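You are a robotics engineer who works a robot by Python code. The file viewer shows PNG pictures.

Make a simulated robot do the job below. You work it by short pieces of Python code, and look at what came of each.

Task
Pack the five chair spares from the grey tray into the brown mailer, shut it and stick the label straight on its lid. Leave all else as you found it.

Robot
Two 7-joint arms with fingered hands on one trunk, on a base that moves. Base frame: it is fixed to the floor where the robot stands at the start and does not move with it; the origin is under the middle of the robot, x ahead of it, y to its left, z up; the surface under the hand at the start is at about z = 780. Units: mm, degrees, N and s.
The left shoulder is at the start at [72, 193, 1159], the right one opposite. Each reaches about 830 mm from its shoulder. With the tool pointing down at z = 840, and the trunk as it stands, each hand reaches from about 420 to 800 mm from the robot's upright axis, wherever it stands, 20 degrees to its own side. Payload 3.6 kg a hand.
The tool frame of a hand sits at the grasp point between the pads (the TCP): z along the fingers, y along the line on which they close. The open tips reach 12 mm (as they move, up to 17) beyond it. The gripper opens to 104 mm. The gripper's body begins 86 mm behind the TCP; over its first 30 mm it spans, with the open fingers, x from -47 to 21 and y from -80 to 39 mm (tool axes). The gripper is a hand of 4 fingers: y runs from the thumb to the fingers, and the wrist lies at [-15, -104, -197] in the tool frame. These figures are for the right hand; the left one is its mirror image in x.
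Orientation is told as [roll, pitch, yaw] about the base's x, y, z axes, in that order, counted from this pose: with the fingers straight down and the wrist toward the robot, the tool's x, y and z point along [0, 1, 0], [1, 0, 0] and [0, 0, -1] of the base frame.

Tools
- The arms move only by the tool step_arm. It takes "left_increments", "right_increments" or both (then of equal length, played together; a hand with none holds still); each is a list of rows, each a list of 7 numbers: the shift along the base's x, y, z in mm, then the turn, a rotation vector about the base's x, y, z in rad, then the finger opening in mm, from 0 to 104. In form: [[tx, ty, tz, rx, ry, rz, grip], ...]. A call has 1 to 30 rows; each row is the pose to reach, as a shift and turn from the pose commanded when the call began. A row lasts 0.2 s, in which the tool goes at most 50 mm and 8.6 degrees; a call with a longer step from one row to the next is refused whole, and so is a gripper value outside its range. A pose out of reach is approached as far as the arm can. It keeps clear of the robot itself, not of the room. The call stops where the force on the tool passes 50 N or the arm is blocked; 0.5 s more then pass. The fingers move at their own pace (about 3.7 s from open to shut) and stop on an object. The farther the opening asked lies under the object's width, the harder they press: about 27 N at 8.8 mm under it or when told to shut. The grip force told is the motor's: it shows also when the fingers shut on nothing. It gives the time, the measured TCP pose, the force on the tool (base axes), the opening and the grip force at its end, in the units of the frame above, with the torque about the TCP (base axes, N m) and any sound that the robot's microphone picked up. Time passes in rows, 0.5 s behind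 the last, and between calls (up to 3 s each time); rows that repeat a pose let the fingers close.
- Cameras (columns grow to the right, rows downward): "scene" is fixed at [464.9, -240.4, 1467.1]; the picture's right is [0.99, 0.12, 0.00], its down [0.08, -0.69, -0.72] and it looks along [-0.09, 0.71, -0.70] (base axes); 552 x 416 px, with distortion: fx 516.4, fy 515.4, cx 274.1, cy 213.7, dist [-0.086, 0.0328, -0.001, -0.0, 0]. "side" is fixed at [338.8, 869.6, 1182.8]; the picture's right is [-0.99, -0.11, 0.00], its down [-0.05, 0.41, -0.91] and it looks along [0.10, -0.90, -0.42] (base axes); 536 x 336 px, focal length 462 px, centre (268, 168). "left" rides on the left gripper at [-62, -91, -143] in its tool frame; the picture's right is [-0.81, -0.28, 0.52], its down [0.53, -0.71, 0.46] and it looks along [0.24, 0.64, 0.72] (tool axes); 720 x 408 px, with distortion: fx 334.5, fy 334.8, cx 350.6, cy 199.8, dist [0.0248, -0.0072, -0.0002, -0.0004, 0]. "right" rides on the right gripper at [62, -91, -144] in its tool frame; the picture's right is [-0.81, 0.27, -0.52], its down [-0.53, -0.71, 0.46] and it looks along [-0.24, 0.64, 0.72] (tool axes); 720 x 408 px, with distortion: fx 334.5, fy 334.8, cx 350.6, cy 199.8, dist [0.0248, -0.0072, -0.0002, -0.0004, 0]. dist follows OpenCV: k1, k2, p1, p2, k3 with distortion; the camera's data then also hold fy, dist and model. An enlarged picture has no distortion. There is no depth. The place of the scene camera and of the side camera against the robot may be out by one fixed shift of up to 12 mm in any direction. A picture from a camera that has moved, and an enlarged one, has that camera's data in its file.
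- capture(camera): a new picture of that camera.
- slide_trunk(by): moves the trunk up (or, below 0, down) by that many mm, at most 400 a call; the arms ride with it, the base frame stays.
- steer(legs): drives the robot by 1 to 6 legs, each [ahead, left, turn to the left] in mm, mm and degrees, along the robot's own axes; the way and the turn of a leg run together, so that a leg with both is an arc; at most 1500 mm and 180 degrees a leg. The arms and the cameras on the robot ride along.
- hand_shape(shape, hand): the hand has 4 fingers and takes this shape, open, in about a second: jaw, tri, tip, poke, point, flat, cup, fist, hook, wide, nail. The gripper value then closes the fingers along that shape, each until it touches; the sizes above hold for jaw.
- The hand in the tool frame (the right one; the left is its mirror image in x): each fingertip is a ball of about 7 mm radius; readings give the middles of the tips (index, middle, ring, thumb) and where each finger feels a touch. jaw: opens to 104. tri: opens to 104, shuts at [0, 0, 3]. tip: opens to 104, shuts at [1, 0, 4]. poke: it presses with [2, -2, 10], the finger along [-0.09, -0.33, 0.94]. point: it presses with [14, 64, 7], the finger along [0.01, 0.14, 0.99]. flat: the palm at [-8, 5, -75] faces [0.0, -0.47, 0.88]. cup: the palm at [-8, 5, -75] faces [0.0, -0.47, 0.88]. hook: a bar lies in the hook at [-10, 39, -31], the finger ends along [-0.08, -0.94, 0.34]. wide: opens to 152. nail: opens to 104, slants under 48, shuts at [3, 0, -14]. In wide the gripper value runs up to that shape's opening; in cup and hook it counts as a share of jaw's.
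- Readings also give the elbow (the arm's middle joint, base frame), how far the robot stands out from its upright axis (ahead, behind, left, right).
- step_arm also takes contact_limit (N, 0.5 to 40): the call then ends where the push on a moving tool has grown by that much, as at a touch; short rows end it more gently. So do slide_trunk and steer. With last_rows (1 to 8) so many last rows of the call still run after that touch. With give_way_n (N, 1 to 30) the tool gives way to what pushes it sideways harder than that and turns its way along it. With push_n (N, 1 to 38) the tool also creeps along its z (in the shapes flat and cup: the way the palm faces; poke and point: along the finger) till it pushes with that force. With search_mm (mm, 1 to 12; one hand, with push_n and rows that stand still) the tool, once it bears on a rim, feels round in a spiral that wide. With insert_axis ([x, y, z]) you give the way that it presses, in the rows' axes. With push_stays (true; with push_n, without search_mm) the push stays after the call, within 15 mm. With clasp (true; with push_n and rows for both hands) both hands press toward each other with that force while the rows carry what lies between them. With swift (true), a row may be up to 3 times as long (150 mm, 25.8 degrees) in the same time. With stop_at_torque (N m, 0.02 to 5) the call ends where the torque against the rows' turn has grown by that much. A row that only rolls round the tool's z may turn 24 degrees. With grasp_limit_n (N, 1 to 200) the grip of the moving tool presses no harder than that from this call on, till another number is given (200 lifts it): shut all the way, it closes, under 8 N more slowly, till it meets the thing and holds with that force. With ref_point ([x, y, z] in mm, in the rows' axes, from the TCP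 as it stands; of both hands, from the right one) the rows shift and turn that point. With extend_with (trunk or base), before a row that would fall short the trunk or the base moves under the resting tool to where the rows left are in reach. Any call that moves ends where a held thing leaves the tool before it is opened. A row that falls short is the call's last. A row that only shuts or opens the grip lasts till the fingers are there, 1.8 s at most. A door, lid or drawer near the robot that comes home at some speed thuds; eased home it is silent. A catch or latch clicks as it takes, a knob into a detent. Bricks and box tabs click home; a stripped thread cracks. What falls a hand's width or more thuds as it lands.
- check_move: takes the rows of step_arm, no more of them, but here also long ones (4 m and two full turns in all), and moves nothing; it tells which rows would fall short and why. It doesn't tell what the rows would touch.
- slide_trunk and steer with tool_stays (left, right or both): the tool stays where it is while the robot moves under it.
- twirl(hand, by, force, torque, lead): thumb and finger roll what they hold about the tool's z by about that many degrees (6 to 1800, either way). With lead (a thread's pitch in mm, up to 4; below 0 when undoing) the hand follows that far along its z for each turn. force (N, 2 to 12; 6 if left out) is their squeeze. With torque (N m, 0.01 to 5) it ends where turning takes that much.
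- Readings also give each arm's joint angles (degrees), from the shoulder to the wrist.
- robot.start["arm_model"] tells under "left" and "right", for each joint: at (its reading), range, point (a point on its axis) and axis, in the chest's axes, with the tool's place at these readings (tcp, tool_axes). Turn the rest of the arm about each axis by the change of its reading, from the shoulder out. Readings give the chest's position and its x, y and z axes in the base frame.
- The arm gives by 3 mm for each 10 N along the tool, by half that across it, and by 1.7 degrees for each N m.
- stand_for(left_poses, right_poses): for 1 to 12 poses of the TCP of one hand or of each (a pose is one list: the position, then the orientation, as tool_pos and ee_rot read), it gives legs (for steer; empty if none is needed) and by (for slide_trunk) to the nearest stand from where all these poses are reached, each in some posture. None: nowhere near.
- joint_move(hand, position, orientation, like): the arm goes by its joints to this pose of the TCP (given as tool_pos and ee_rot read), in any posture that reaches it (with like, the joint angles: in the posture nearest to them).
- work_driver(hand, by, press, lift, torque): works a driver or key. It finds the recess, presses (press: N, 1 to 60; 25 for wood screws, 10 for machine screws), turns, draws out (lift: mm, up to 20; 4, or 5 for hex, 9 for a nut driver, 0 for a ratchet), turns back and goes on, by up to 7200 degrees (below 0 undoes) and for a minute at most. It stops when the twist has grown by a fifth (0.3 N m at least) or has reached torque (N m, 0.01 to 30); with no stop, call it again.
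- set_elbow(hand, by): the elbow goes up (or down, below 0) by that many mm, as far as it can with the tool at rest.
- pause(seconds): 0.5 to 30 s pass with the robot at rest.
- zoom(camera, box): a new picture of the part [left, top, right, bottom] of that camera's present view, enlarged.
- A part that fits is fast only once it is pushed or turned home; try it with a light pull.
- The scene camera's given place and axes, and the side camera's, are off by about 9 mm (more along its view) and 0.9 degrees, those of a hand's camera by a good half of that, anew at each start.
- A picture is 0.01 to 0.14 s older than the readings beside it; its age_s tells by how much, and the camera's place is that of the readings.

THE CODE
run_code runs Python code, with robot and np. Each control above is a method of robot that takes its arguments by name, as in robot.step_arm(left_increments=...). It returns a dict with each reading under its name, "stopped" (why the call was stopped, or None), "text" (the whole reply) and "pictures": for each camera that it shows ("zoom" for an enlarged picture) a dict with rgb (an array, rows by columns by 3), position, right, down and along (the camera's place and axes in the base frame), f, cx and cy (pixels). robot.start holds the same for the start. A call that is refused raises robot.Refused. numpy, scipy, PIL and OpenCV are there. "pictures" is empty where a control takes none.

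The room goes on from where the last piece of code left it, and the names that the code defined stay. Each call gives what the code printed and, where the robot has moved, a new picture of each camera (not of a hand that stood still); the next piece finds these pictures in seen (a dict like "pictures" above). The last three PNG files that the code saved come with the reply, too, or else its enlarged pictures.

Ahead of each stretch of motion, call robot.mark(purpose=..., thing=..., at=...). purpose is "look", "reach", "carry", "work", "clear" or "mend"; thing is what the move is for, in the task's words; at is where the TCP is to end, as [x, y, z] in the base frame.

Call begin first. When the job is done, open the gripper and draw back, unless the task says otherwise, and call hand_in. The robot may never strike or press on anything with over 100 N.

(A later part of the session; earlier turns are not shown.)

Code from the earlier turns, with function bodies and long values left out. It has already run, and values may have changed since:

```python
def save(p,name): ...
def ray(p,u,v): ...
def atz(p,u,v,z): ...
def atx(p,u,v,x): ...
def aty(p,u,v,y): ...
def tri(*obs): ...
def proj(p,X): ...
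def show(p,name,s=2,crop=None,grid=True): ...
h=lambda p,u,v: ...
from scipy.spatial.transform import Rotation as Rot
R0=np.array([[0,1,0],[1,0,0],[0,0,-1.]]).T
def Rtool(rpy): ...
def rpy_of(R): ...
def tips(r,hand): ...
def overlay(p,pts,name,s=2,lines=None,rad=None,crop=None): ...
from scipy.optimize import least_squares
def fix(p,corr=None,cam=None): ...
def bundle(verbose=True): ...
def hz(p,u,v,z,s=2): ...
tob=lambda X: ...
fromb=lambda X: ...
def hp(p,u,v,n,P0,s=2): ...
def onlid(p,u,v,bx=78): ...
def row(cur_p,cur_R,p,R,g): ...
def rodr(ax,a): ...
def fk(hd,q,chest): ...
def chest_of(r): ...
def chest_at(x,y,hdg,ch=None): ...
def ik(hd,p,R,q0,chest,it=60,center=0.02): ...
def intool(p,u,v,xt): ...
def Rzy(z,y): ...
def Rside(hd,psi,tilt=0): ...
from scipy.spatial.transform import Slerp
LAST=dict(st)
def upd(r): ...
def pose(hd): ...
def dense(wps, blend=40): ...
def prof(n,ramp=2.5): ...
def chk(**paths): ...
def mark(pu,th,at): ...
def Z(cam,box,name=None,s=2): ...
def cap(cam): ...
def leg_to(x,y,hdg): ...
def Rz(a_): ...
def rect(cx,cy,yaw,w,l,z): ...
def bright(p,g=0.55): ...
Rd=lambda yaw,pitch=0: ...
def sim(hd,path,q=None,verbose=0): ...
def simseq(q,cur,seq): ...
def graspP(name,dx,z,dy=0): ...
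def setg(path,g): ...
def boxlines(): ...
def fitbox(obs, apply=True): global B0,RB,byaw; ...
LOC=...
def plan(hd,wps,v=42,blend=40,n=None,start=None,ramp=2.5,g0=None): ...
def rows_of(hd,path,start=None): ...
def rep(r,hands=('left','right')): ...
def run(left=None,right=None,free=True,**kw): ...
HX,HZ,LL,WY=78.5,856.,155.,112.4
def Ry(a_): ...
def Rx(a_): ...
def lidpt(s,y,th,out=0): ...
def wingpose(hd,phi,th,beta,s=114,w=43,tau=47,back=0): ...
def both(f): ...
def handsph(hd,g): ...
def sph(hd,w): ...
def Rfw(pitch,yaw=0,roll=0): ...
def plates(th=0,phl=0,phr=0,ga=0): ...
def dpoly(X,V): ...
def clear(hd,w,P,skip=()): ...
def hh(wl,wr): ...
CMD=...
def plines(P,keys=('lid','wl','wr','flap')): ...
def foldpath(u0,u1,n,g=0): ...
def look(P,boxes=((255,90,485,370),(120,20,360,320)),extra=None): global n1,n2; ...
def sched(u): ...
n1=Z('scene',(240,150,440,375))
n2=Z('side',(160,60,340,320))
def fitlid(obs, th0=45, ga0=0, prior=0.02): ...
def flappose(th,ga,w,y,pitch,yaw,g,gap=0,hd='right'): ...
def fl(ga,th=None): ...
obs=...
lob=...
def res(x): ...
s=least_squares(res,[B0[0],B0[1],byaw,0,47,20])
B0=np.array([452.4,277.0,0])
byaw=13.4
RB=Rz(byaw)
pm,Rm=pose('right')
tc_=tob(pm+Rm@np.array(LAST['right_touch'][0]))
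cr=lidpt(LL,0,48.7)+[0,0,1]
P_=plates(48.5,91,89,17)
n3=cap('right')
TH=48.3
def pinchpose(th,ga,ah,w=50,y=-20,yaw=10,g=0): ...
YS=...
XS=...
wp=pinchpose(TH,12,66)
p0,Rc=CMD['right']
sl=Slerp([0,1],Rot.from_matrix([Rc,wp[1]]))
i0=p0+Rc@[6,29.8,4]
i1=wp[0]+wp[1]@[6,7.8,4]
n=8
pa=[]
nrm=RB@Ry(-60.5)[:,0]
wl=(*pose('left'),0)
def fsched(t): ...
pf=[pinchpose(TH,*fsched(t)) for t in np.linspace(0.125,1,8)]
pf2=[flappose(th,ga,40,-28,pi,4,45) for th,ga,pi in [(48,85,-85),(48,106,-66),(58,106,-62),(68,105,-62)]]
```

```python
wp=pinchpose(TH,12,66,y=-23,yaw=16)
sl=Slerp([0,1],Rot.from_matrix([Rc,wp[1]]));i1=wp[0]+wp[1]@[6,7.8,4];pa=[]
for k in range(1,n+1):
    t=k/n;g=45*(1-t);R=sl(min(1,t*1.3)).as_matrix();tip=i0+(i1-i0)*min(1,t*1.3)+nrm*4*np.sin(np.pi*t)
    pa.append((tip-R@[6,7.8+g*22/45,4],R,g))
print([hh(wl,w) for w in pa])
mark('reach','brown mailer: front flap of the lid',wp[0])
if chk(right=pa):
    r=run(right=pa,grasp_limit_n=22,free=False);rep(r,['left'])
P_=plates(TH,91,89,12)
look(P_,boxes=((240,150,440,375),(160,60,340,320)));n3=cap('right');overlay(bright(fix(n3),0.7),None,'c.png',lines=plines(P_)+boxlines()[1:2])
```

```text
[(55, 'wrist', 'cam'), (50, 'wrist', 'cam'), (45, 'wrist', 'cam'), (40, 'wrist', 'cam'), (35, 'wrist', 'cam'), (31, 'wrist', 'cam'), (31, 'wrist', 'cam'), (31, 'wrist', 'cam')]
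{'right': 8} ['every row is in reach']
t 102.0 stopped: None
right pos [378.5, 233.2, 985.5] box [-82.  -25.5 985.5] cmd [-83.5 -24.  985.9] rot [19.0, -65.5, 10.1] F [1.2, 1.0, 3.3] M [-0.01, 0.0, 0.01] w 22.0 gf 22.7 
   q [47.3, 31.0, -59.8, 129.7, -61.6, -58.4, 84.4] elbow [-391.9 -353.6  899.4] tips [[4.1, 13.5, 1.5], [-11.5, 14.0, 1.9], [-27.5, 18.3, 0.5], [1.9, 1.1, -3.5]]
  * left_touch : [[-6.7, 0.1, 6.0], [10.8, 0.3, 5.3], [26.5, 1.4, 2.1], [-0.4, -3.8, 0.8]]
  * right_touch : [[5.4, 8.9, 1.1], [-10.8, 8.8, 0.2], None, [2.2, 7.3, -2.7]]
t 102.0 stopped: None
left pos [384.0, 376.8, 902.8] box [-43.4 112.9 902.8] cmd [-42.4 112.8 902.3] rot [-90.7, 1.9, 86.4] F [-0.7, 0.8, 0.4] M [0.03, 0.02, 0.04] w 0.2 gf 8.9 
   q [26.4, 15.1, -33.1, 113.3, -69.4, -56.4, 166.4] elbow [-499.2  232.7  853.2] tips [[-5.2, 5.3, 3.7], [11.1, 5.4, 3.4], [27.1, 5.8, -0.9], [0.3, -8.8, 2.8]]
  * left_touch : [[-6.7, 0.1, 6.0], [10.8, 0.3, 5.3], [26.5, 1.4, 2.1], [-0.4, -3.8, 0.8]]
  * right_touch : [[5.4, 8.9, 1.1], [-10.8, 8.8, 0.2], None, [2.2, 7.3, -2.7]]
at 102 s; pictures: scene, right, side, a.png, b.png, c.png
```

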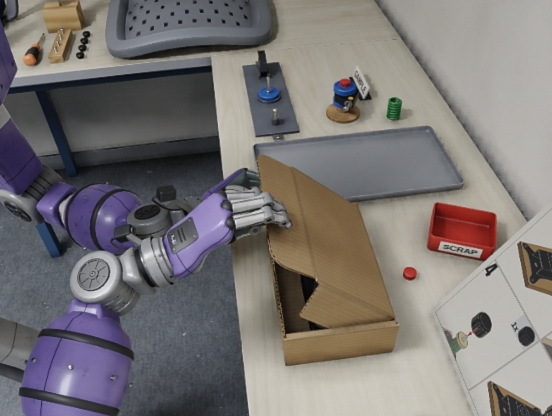

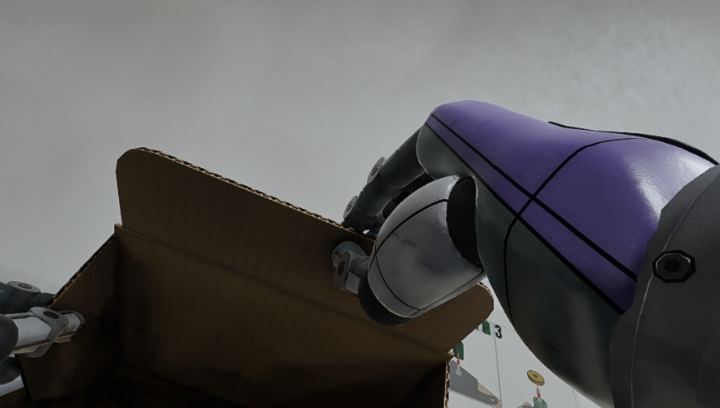

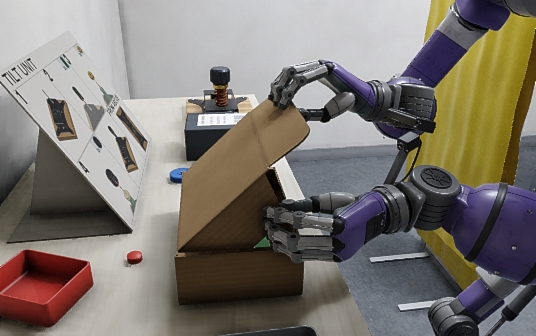

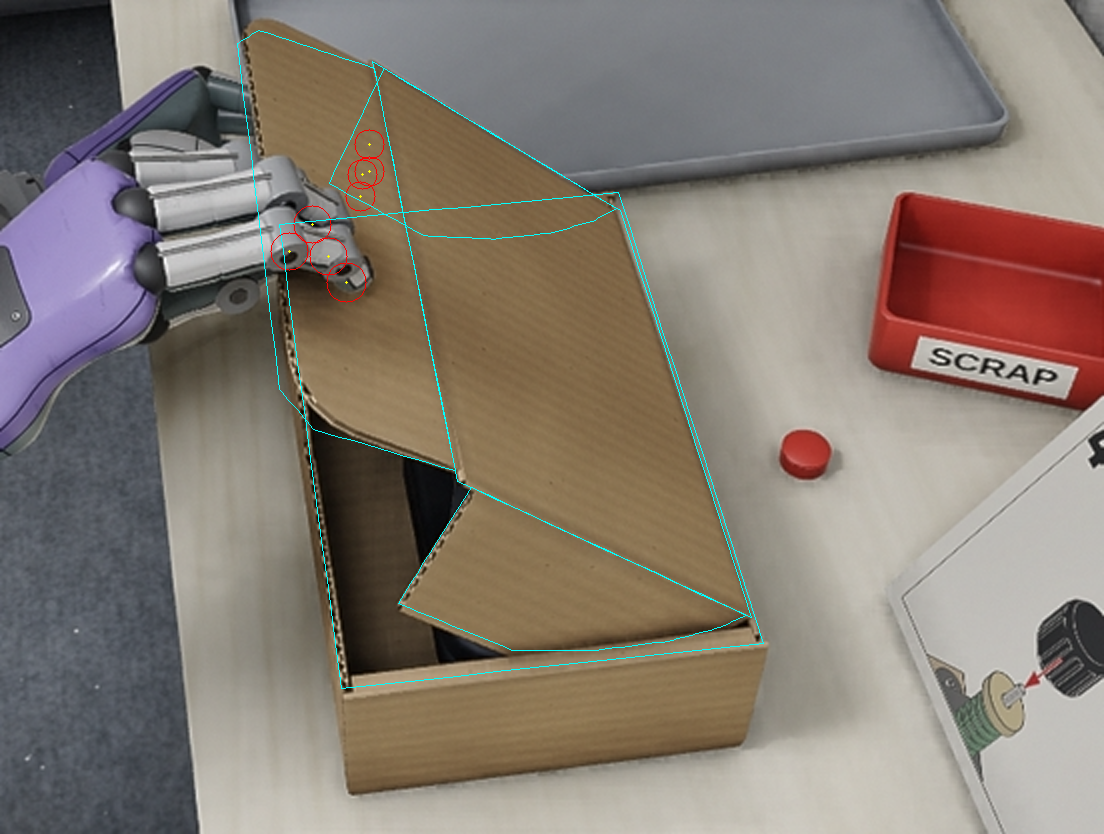

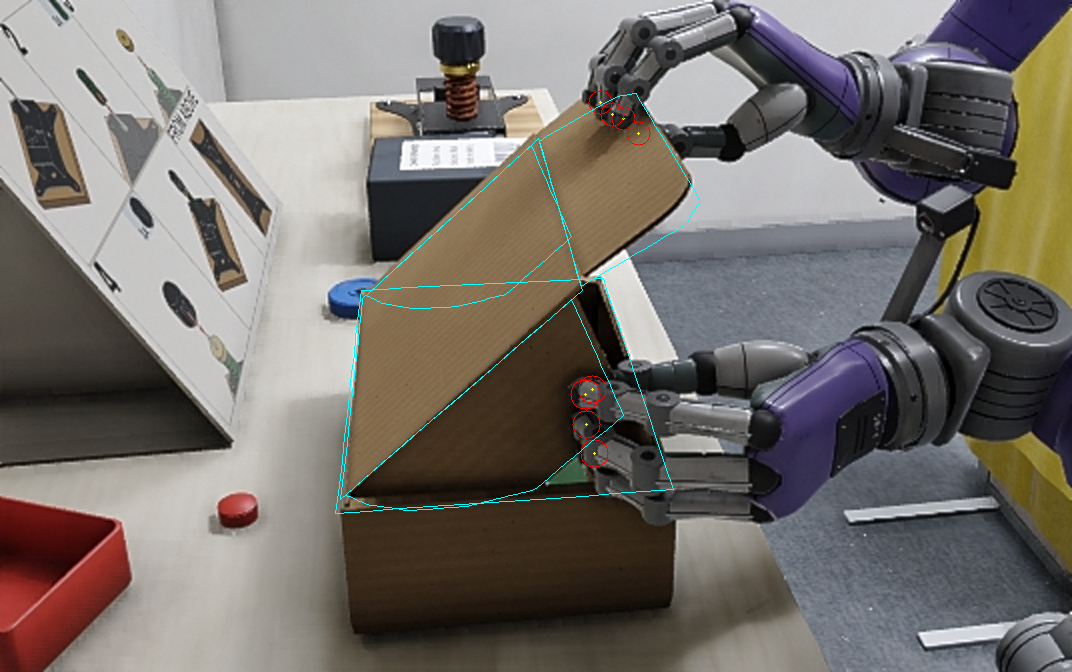

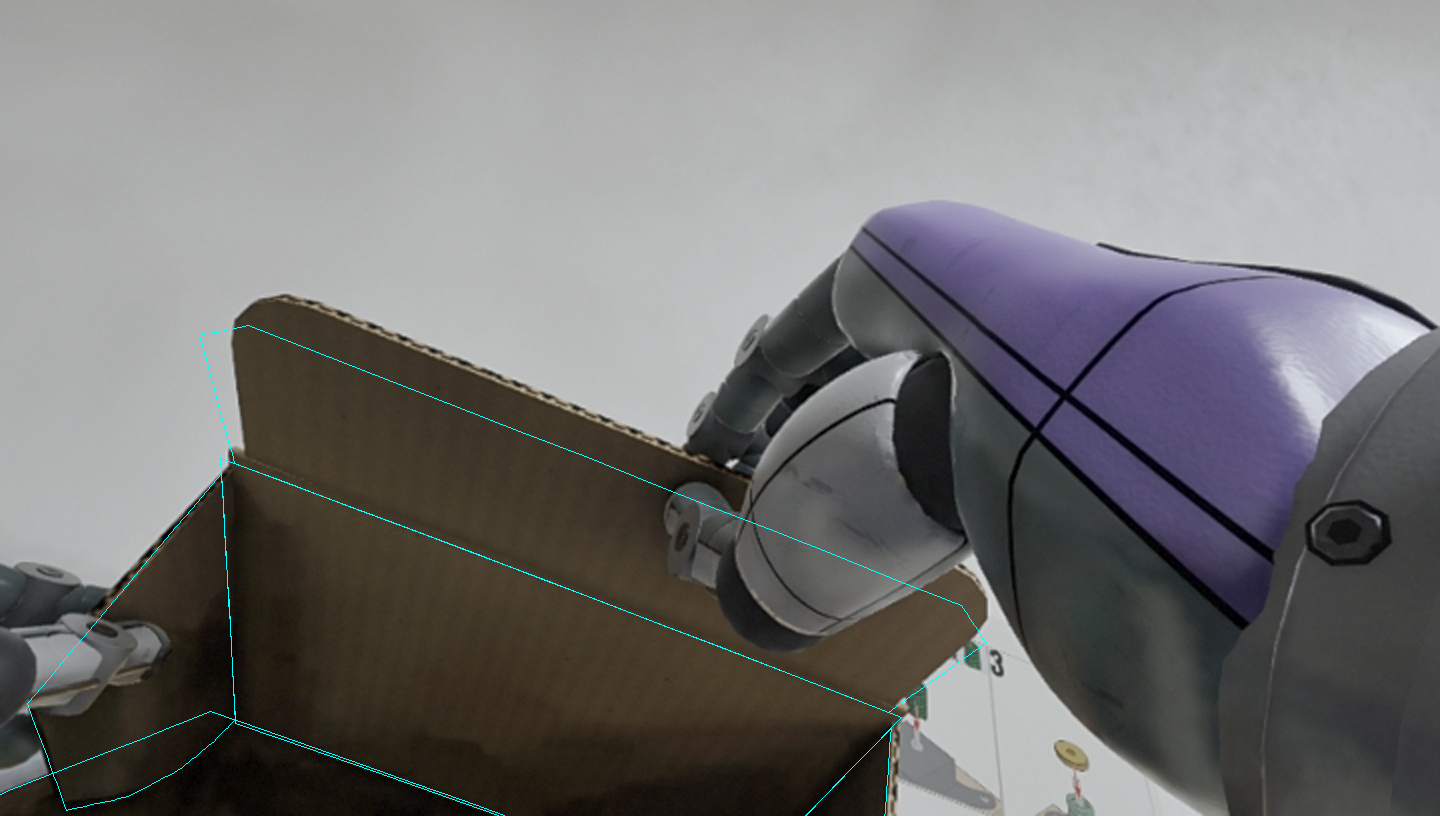

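```python
fitbox([(LOC['FRt'],h(n1,342,693)),(LOC['FRb'],h(n1,349,795)),(LOC['BRb'],h(n1,741,745)),(LOC['BRt'],h(n1,767,641)),(LOC['BLt'],h(n1,613,192)),(LOC['BLt'],h(n2,341,512)),(LOC['FLb'],h(n2,672,607))])
TH=47.3;P_=plates(TH,89,88,6)
def brace(th,s=58,y=-20,gap=0,g=60,yaw=-93):
    R=Rz(yaw)@R0;n=Ry(-th)[:,0];C=lidpt(s,y,th);S=handsph('left',g);Xs=S[:,:3]@R.T
    p=C-(Xs[0]+Xs[27])/2;dmin=((p+Xs[:36]-C)@n-S[:36,3]-1.5).min()
    return fromb(p+n*(gap-dmin)),RB@R,g
p0,Rc=CMD['left'];wb=brace(TH,gap=12);sl=Slerp([0,1],Rot.from_matrix([Rc,wb[1]]));S_=lambda t:sl(t).as_matrix()
pa=plan('left',[(p0-RB[:,0]*48+RB[:,1]*8+[0,0,5],Rc@Rx(6),34),(fromb([-55,185,930]),S_(0.25),50),(fromb([45,150,960]),S_(0.62),60),(wb[0]+[0,0,25]+RB[:,1]*25,S_(0.95),60),wb],v=46,blend=30,g0=28)
wr=(*pose('right'),10)
print(len(pa),[(clear('left',w,P_)[0],hh(w,wr)[0]) for w in pa])
chk(left=pa[:30]);sim('left',pa+[brace(t) for t in(50,60,70,80,90)],verbose=3);
```

```text
box [452.2 275.6  14.2] res [ 1.  -0.5 -0.3 -0.6 -0.6  0.4  0.4  1.2 -0.9 -0.1  0.4  0.5 -0.8 -0. ]
25 [((10.3, 'wl', 't0'), 36), ((17.9, 'wl', 'm0'), 51), ((30.1, 'wl', 't0'), 72), ((27.0, 'wl', 't0'), 94), ((28.3, 'wl', 't0'), 117), ((34.3, 'wl', 't0'), 141), ((43.0, 'wl', 't0'), 164), ((43.9, 'wl', 't0'), 177), ((40.8, 'wl', 't0'), 177), ((39.7, 'wl', 't0'), 178), ((40.0, 'wl', 't0'), 181), ((40.7, 'wl', 't0'), 184), ((41.6, 'wl', 't0'), 187), ((42.5, 'lid', 't0'), 186), ((44.6, 'lid', 't0'), 186), ((38.8, 'lid', 't0'), 176), ((26.1, 'lid', 't0'), 161), ((17.2, 'lid', 't0'), 147), ((17.0, 'lid', 't0'), 135), ((20.5, 'lid', 't0'), 125), ((24.3, 'lid', 't0'), 118), ((28.3, 'lid', 't0'), 110), ((27.4, 'lid', 't0'), 102), ((16.3, 'lid', 'i0'), 97), ((12.0, 'lid', 'i0'), 96)]
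{'left': 25} ['every row is in reach']
    [-49. 116. 903.] [ 23.  13. -30. 116. -70. -52. 164.] 0 elbow [-514.  231.  850.] wrist [-269.   81.  889.]
    [-77. 144. 915.] [ 12.  18. -15. 123. -64. -27. 156.] 0 elbow [-568.  264.  865.] wrist [-298.  163.  891.]
    [-57. 181. 929.] [ 15.  30.  -4. 117. -48.  -4. 140.] 0 elbow [-545.  328.  888.] wrist [-263.  262.  903.]
    [-22. 173. 940.] [ 31.  46. -14. 106. -38.   9. 131.] 0 elbow [-474.  395.  939.] wrist [-196.  314.  935.]
    [ 15. 160. 951.] [ 58.  54. -35.  92. -38.  26. 130.] 0 elbow [-392.  418.  998.] wrist [-114.  340.  984.]
    [ 46. 138. 959.] [ 83.  48. -52.  75. -47.  46. 128.] 0 elbow [-315.  393. 1039.] wrist [ -32.  332. 1039.]
    [ 50.  78. 951.] [ 97.  37. -64.  65. -57.  58. 126.] 0 elbow [-256.  343. 1072.] wrist [  20.  257. 1082.]
    [ 55.  18. 943.] [108.  21. -73.  50. -65.  70. 118.] 0 elbow [-209.  261. 1110.] wrist [  61.  156. 1120.]
    [ 56. -21. 917.] [111.   7. -78.  35. -68.  76. 109.] 0 elbow [-194.  185. 1122.] wrist [  76.   82. 1114.]
    [ 31. -21. 890.] [108.  14. -80.  50. -70.  70. 115.] 0 elbow [-201.  223. 1102.] wrist [  51.   82. 1087.]
    [ 23. -21. 869.] [106.  15. -81.  52. -70.  68. 116.] 0 elbow [-204.  229. 1092.] wrist [  44.   82. 1066.]
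at 102 s; pictures: scene, side
```

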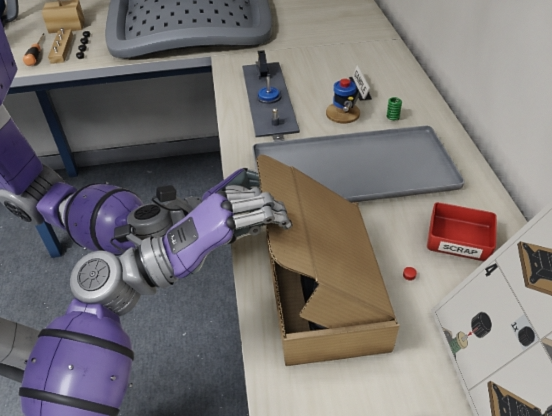

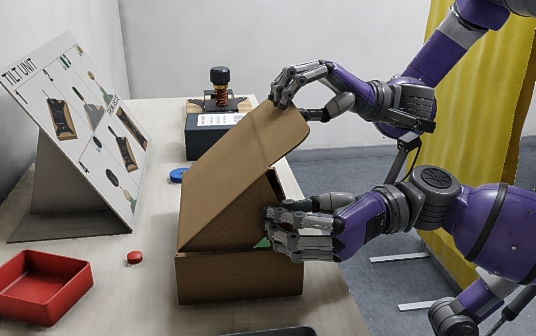

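```python
BY=-10
wb=brace(TH,y=BY,gap=10)
pa=plan('left',[(p0-RB[:,0]*48+RB[:,1]*8+[0,0,5],Rc@Rx(6),34),(fromb([-55,178,932]),S_(0.25),50),(fromb([45,140,962]),S_(0.62),60),(wb[0]+[0,0,25]+RB[:,1]*25,S_(0.95),60),wb],v=46,blend=30,g0=28)
print(min(clear('left',w,P_)[0] for w in pa))
if chk(left=pa):
    mark('clear','brown mailer: side flaps of the lid',p0-RB[:,0]*48)
    r=run(left=[(p0,Rc,28)],free=False)
    mark('reach','brown mailer: lid',brace(TH,y=BY)[0])
    r=run(left=pa);rep(r,['right'])
look(P_,boxes=((240,150,440,375),(160,60,340,320)));n3=cap('right');overlay(bright(fix(n3),0.7),None,'c.png',lines=plines(P_)+boxlines()[1:2])
```

```text
(10.0, 'lid', 'i0')
{'left': 25} ['every row is in reach']
t 103.7 stopped: None
left pos [382.7, 377.5, 901.1] box [-42.3 115.9 901.1] cmd [-40.2 114.7 902.3] rot [-90.7, 1.8, 86.3] F [0.5, 0.1, 0.2] M [-0.02, -0.03, 0.0] w 25.3 gf 0.1 
   q [26.4, 15.1, -33.0, 113.3, -69.3, -56.3, 166.4] elbow [-495.2  241.2  853.2] tips [[-5.9, 21.0, 3.3], [11.2, 21.0, 3.6], [28.4, 20.6, 0.0], [-0.2, -22.1, 2.7]]
  * left_mean force : [-0.19, 0.2, -0.68]
  * right_mean force : [-0.07, -0.79, 3.02]
  * right_touch : [[7.3, 7.9, 1.8], [-9.8, 7.3, 3.1], [-27.1, 7.5, -0.3], [1.8, 5.2, -1.5]]
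t 109.0 stopped: None
left pos [506.1, 278.0, 915.5] box [ 52.8 -10.9 915.5] cmd [ 53.8 -11.1 915.3] rot [-0.1, 0.0, -79.0] F [-0.1, -0.8, 0.7] M [0.01, 0.0, -0.01] w 59.6 gf 0.1 
   q [105.0, 6.3, -58.1, 36.9, -88.0, 82.5, 110.5] elbow [-199.6  186.3 1098.5] tips [[-5.7, 36.8, 3.1], [11.1, 37.2, 3.7], [27.4, 37.7, 0.5], [0.5, -37.6, 2.9]]
  * right_touch : [[5.0, 7.4, 2.4], [-12.2, 6.6, 1.8], [-26.6, 7.2, 0.1], [2.2, 4.8, -0.8]]
t 109.0 stopped: None
right pos [378.2, 233.2, 985.2] box [-82.1 -22.9 985.2] cmd [-83.2 -21.5 985.9] rot [18.9, -65.6, 10.3] F [-1.6, -1.5, 3.2] M [-0.02, -0.12, 0.03] w 9.9 gf 22.3 
   q [47.3, 31.1, -59.8, 129.9, -61.8, -58.4, 84.3] elbow [-400.6 -347.6  897.8] tips [[5.3, 11.9, 2.2], [-10.6, 12.2, 2.8], [-26.5, 12.4, 2.2], [2.4, 0.3, -1.6]]
  * right_touch : [[5.0, 7.4, 2.4], [-12.2, 6.6, 1.8], [-26.6, 7.2, 0.1], [2.2, 4.8, -0.8]]
at 109 s; pictures: scene, right, left, side, a.png, b.png, c.png
```

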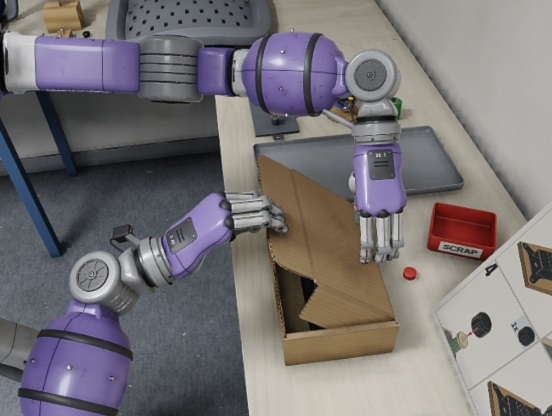

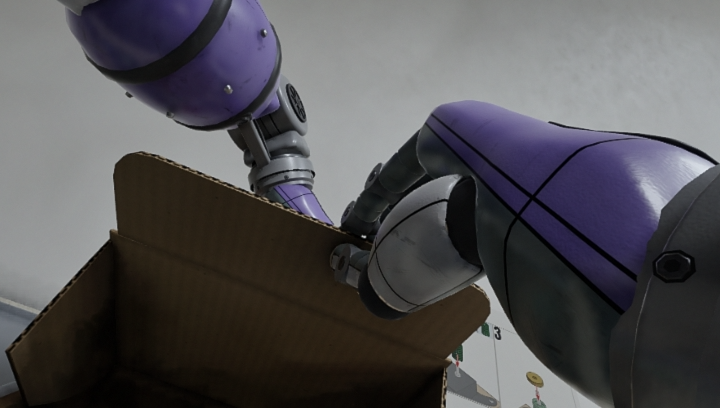

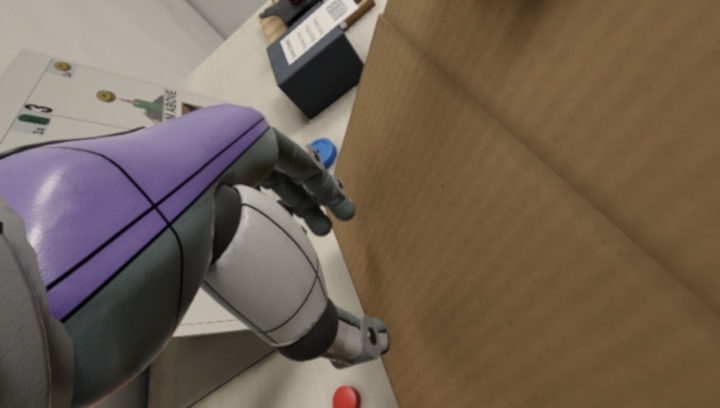

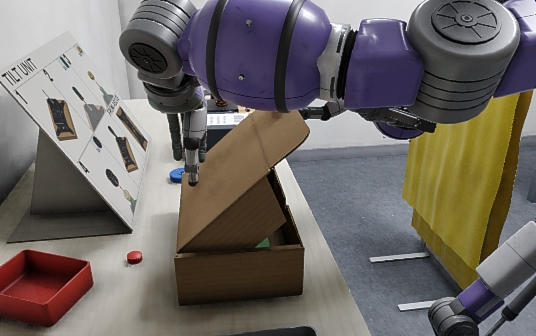

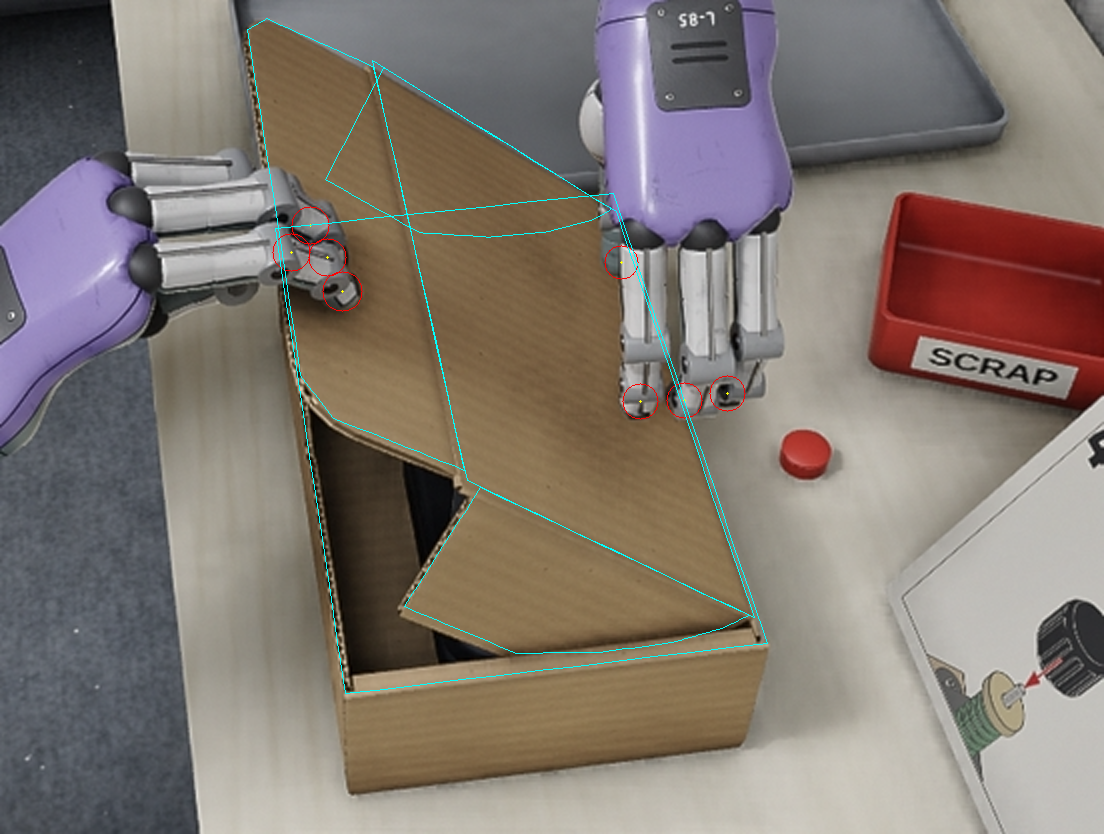

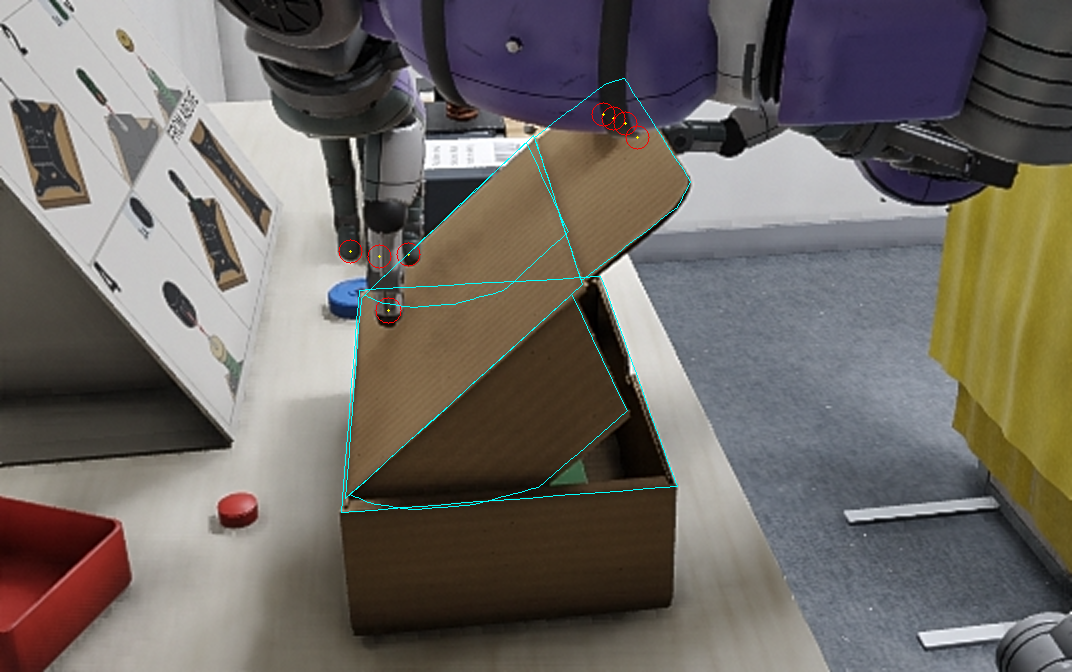

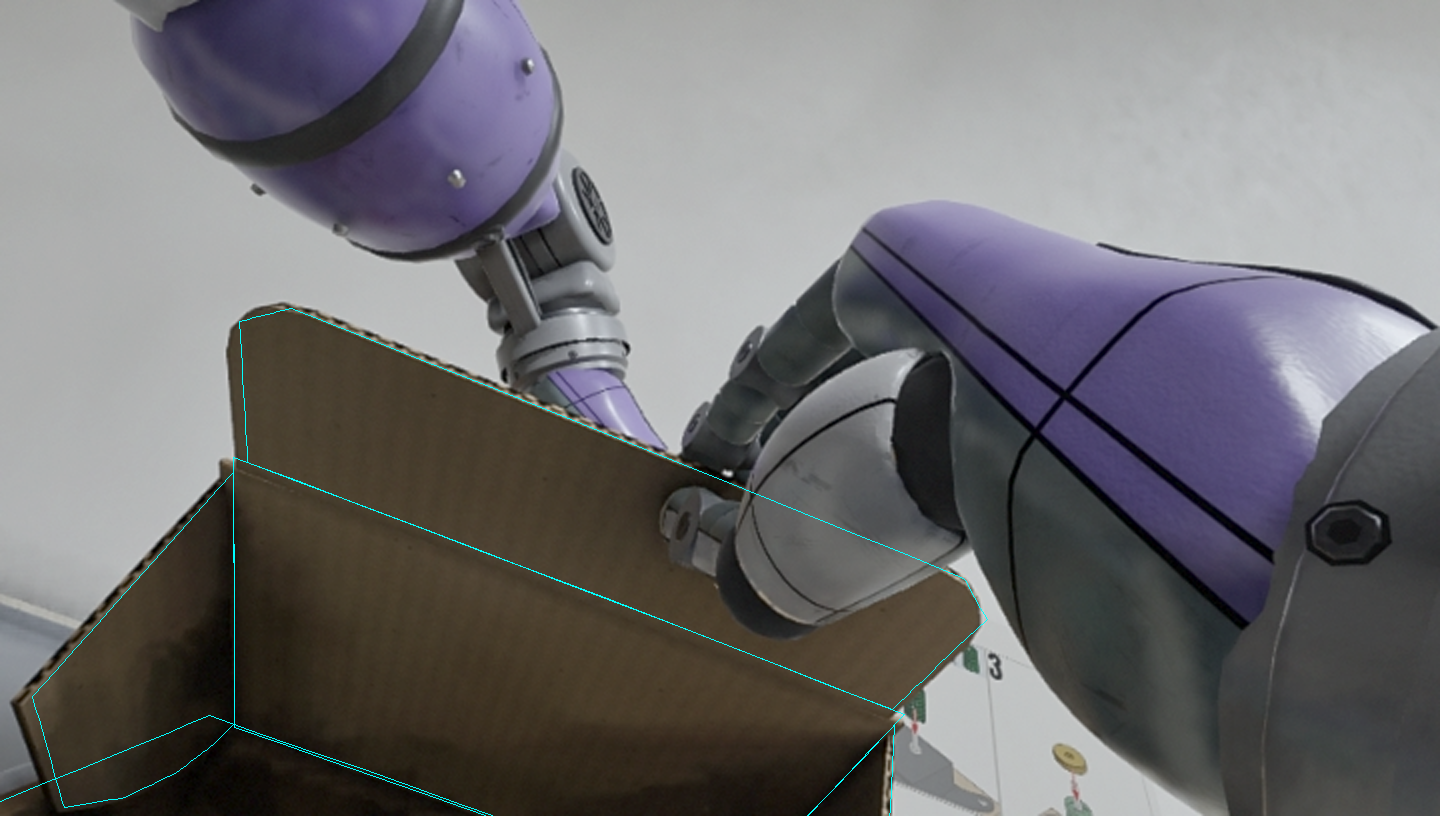

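```python
n3=Z('scene',[300,285,400,350],'a.png');n4=Z('side',[172,205,292,275]);show(bright(n4,0.6),'b.png')
```

```text
at 109 s; pictures: a.png, b.png
```

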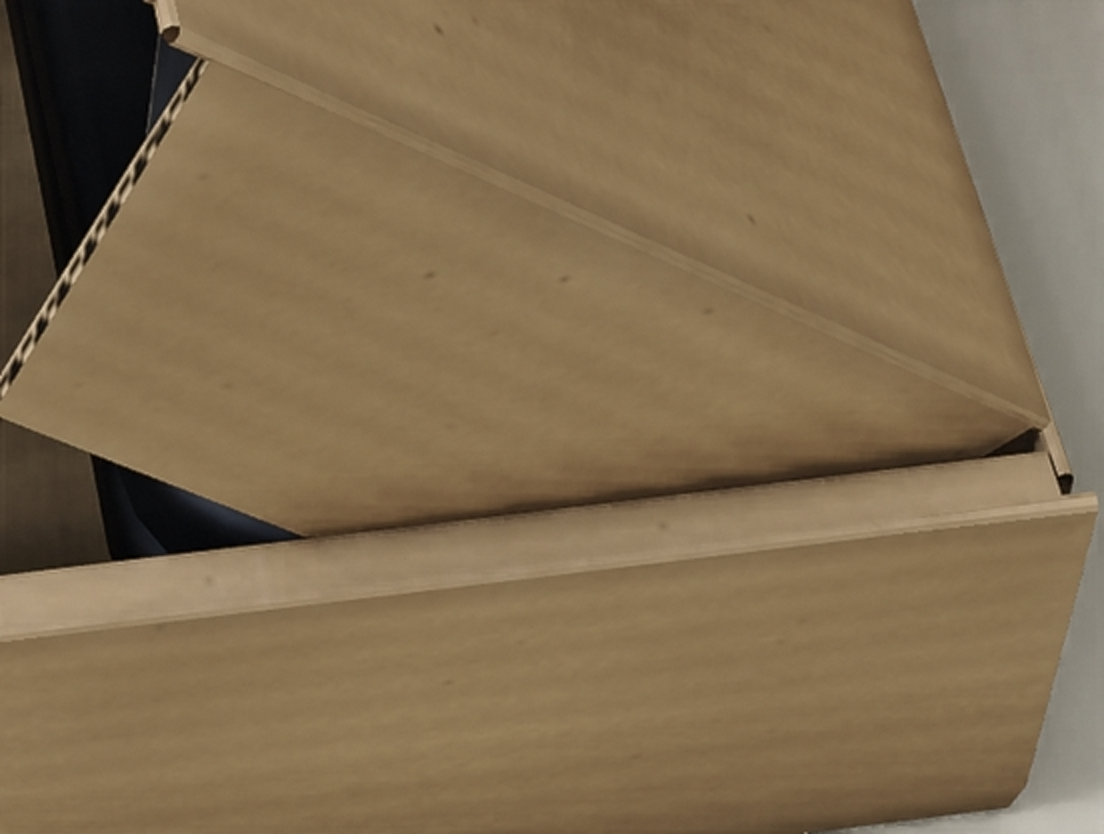

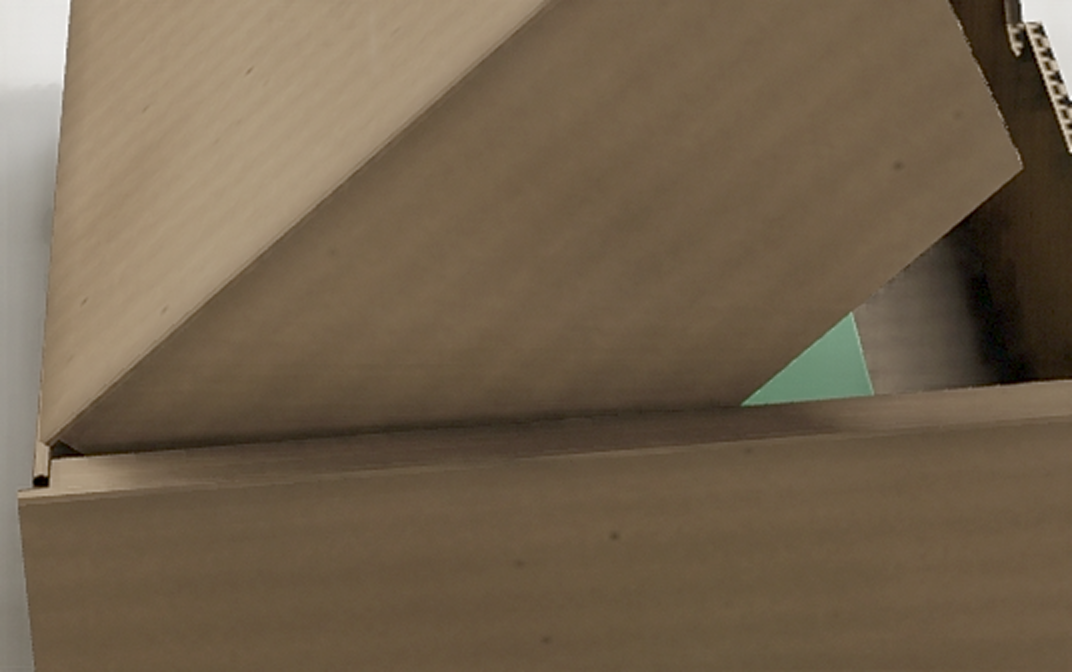

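```python
mark('work','brown mailer: lid',brace(TH,y=BY)[0])
r=run(left=[brace(TH,y=BY,gap=g_) for g_ in (6,3,1,-1,-3,-5)],contact_limit=3.5,free=False);rep(r,['right'])
pm,Rm=pose('left')
for t_ in r.get('left_touch') or []:
    if t_ is not None:
        X=tob(pm+Rm@np.array(t_))-[HX,0,HZ];print('contact',X,'theta',np.degrees(np.arctan2(-X[0],X[2]))+np.degrees(1.5/np.hypot(X[0],X[2])))
TH=48.0
cT=np.array([1,6,0.5]);p0,Rc=CMD['right'];C0=tob(p0+Rc@cT);cr=lidpt(LL,C0[1],TH);v_=C0-cr;WP=np.hypot(v_[0],v_[2]);AL0=np.degrees(np.arctan2(-v_[0],v_[2]));print('w',WP,'alpha',AL0)
Rr0=RB.T@Rc
def rpinch(al,ah,th=None,g=0):
    C=lidpt(LL,C0[1],TH if th is None else th)+Ry(-al)@np.array([0,0,WP]);R=Ry(-(ah-66))@Rr0
    return fromb(C-R@cT),RB@R,g
def fs(t): return np.interp(t,[0,.3,.6,1],[AL0,AL0+4,72,98]),np.interp(t,[0,.3,.6,1],[66,88,101,104])
pf=[rpinch(*fs(t)) for t in np.linspace(0,1,14)[1:]]
print([clear('right',w,plates(TH,88,88,fs(t)[0]-TH),skip=['flap'])[0] for w,t in zip(pf,np.linspace(0,1,14)[1:])])
if chk(right=pf):
    mark('work','brown mailer: front flap of the lid',pf[-1][0])
    r=run(right=pf[:9],free=False);rep(r,['left'])
    P_=plates(TH,87,87,fs(9/13)[0]-TH)
    look(P_,boxes=((240,150,440,375),(160,60,340,320)));n3=cap('right');overlay(bright(fix(n3),0.7),None,'c.png',lines=plines(P_)+boxlines()[1:2])
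```

```text
t 110.9 stopped: stopped in row 6 (left hand): the force on the tool changed by as much as was asked; the commanded pose now lies on the row's line, as far along as the tool got
left pos [500.4, 275.4, 906.1] box [ 46.7 -12.  906.1] cmd [ 46.7 -12.  906.1] rot [0.0, 0.0, -78.8] F [0.9, -1.1, 0.0] M [-0.02, -0.01, 0.04] w 59.9 gf 0.1 
   q [102.9, 8.2, -58.4, 41.7, -88.3, 81.4, 112.7] elbow [-199.3  195.3 1088.5] tips [[-5.7, 36.8, 3.1], [11.1, 37.2, 3.7], [27.4, 37.7, 0.5], [0.5, -37.6, 2.9]]
  * left_touch : [[-9.7, 40.2, 11.6], None, None, None]
  * right_touch : [[5.2, 8.2, 1.2], [-10.7, 7.0, 2.5], [-27.0, 7.3, -0.1], [2.0, 5.1, -1.0]]
t 110.9 stopped: stopped in row 6 (left hand): the force on the tool changed by as much as was asked; the commanded pose now lies on the row's line, as far along as the tool got
right pos [376.5, 233.4, 986.5] box [-83.7 -22.3 986.5] cmd [-83.2 -21.5 985.9] rot [18.7, -65.8, 10.6] F [0.2, -0.5, 0.6] M [-0.04, -0.05, 0.02] w 9.7 gf 22.0 
   q [47.2, 31.2, -59.9, 130.0, -61.8, -58.3, 84.3] elbow [-398.  -350.5  903.5] tips [[5.3, 11.9, 2.2], [-10.7, 10.3, 3.0], [-26.5, 12.4, 2.2], [2.4, 0.3, -1.6]]
  * left_touch : [[-9.7, 40.2, 11.6], None, None, None]
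  * right_touch : [[5.2, 8.2, 1.2], [-10.7, 7.0, 2.5], [-27.0, 7.3, -0.1], [2.0, 5.1, -1.0]]
contact [-43.6 -51.7  38.5] theta 50.05205375877943
w 54.06373258036262 alpha 54.26417859210814
[(38.0, 'lid', 'r0'), (37.7, 'lid', 't0'), (36.5, 'lid', 't0'), (35.4, 'lid', 't0'), (35.5, 'lid', 't0'), (35.5, 'lid', 't0'), (35.6, 'lid', 't0'), (35.8, 'lid', 't0'), (37.0, 'lid', 't0'), (38.1, 'lid', 'r0'), (38.0, 'lid', 'r0'), (37.9, 'lid', 'r0'), (37.9, 'lid', 'r0')]
{'right': 13} ['every row is in reach']
t 113.1 stopped: None
right pos [371.2, 231.4, 965.4] box [-89.4 -22.9 965.4] cmd [-88.6 -21.5 965. ] rot [-170.9, -78.5, -159.3] F [-3.1, -0.4, 2.2] M [-0.08, 0.2, 0.03] w 9.4 gf 21.5 
   q [49.7, 28.3, -68.6, 98.7, -119.1, -70.4, 127.6] elbow [-385.3 -333.7  894.4] tips [[5.3, 13.1, 3.7], [-9.9, 10.7, 2.4], [-28.3, 9.9, 0.3], [2.3, 1.6, -3.7]]
  * right_touch : [[5.6, 12.7, -3.1], [-9.5, 7.4, 1.3], [-27.8, 6.5, -1.3], [-1.2, 3.7, 4.5]]
t 113.1 stopped: None
left pos [500.2, 275.3, 906.2] box [ 46.5 -12.1 906.2] cmd [ 46.7 -12.  906.1] rot [0.0, 0.1, -78.8] F [-0.3, -0.2, 0.2] M [0.02, 0.03, -0.02] w 60.0 gf 0.1 
   q [103.0, 8.1, -58.4, 41.7, -88.3, 81.4, 112.7] elbow [-199.3  195.3 1088.5] tips [[-5.7, 36.8, 3.1], [11.1, 37.2, 3.7], [27.4, 37.7, 0.5], [0.5, -37.6, 2.9]]
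  * right_touch : [[5.6, 12.7, -3.1], [-9.5, 7.4, 1.3], [-27.8, 6.5, -1.3], [-1.2, 3.7, 4.5]]
at 113 s; pictures: scene, right, left, side, a.png, b.png, c.png
```

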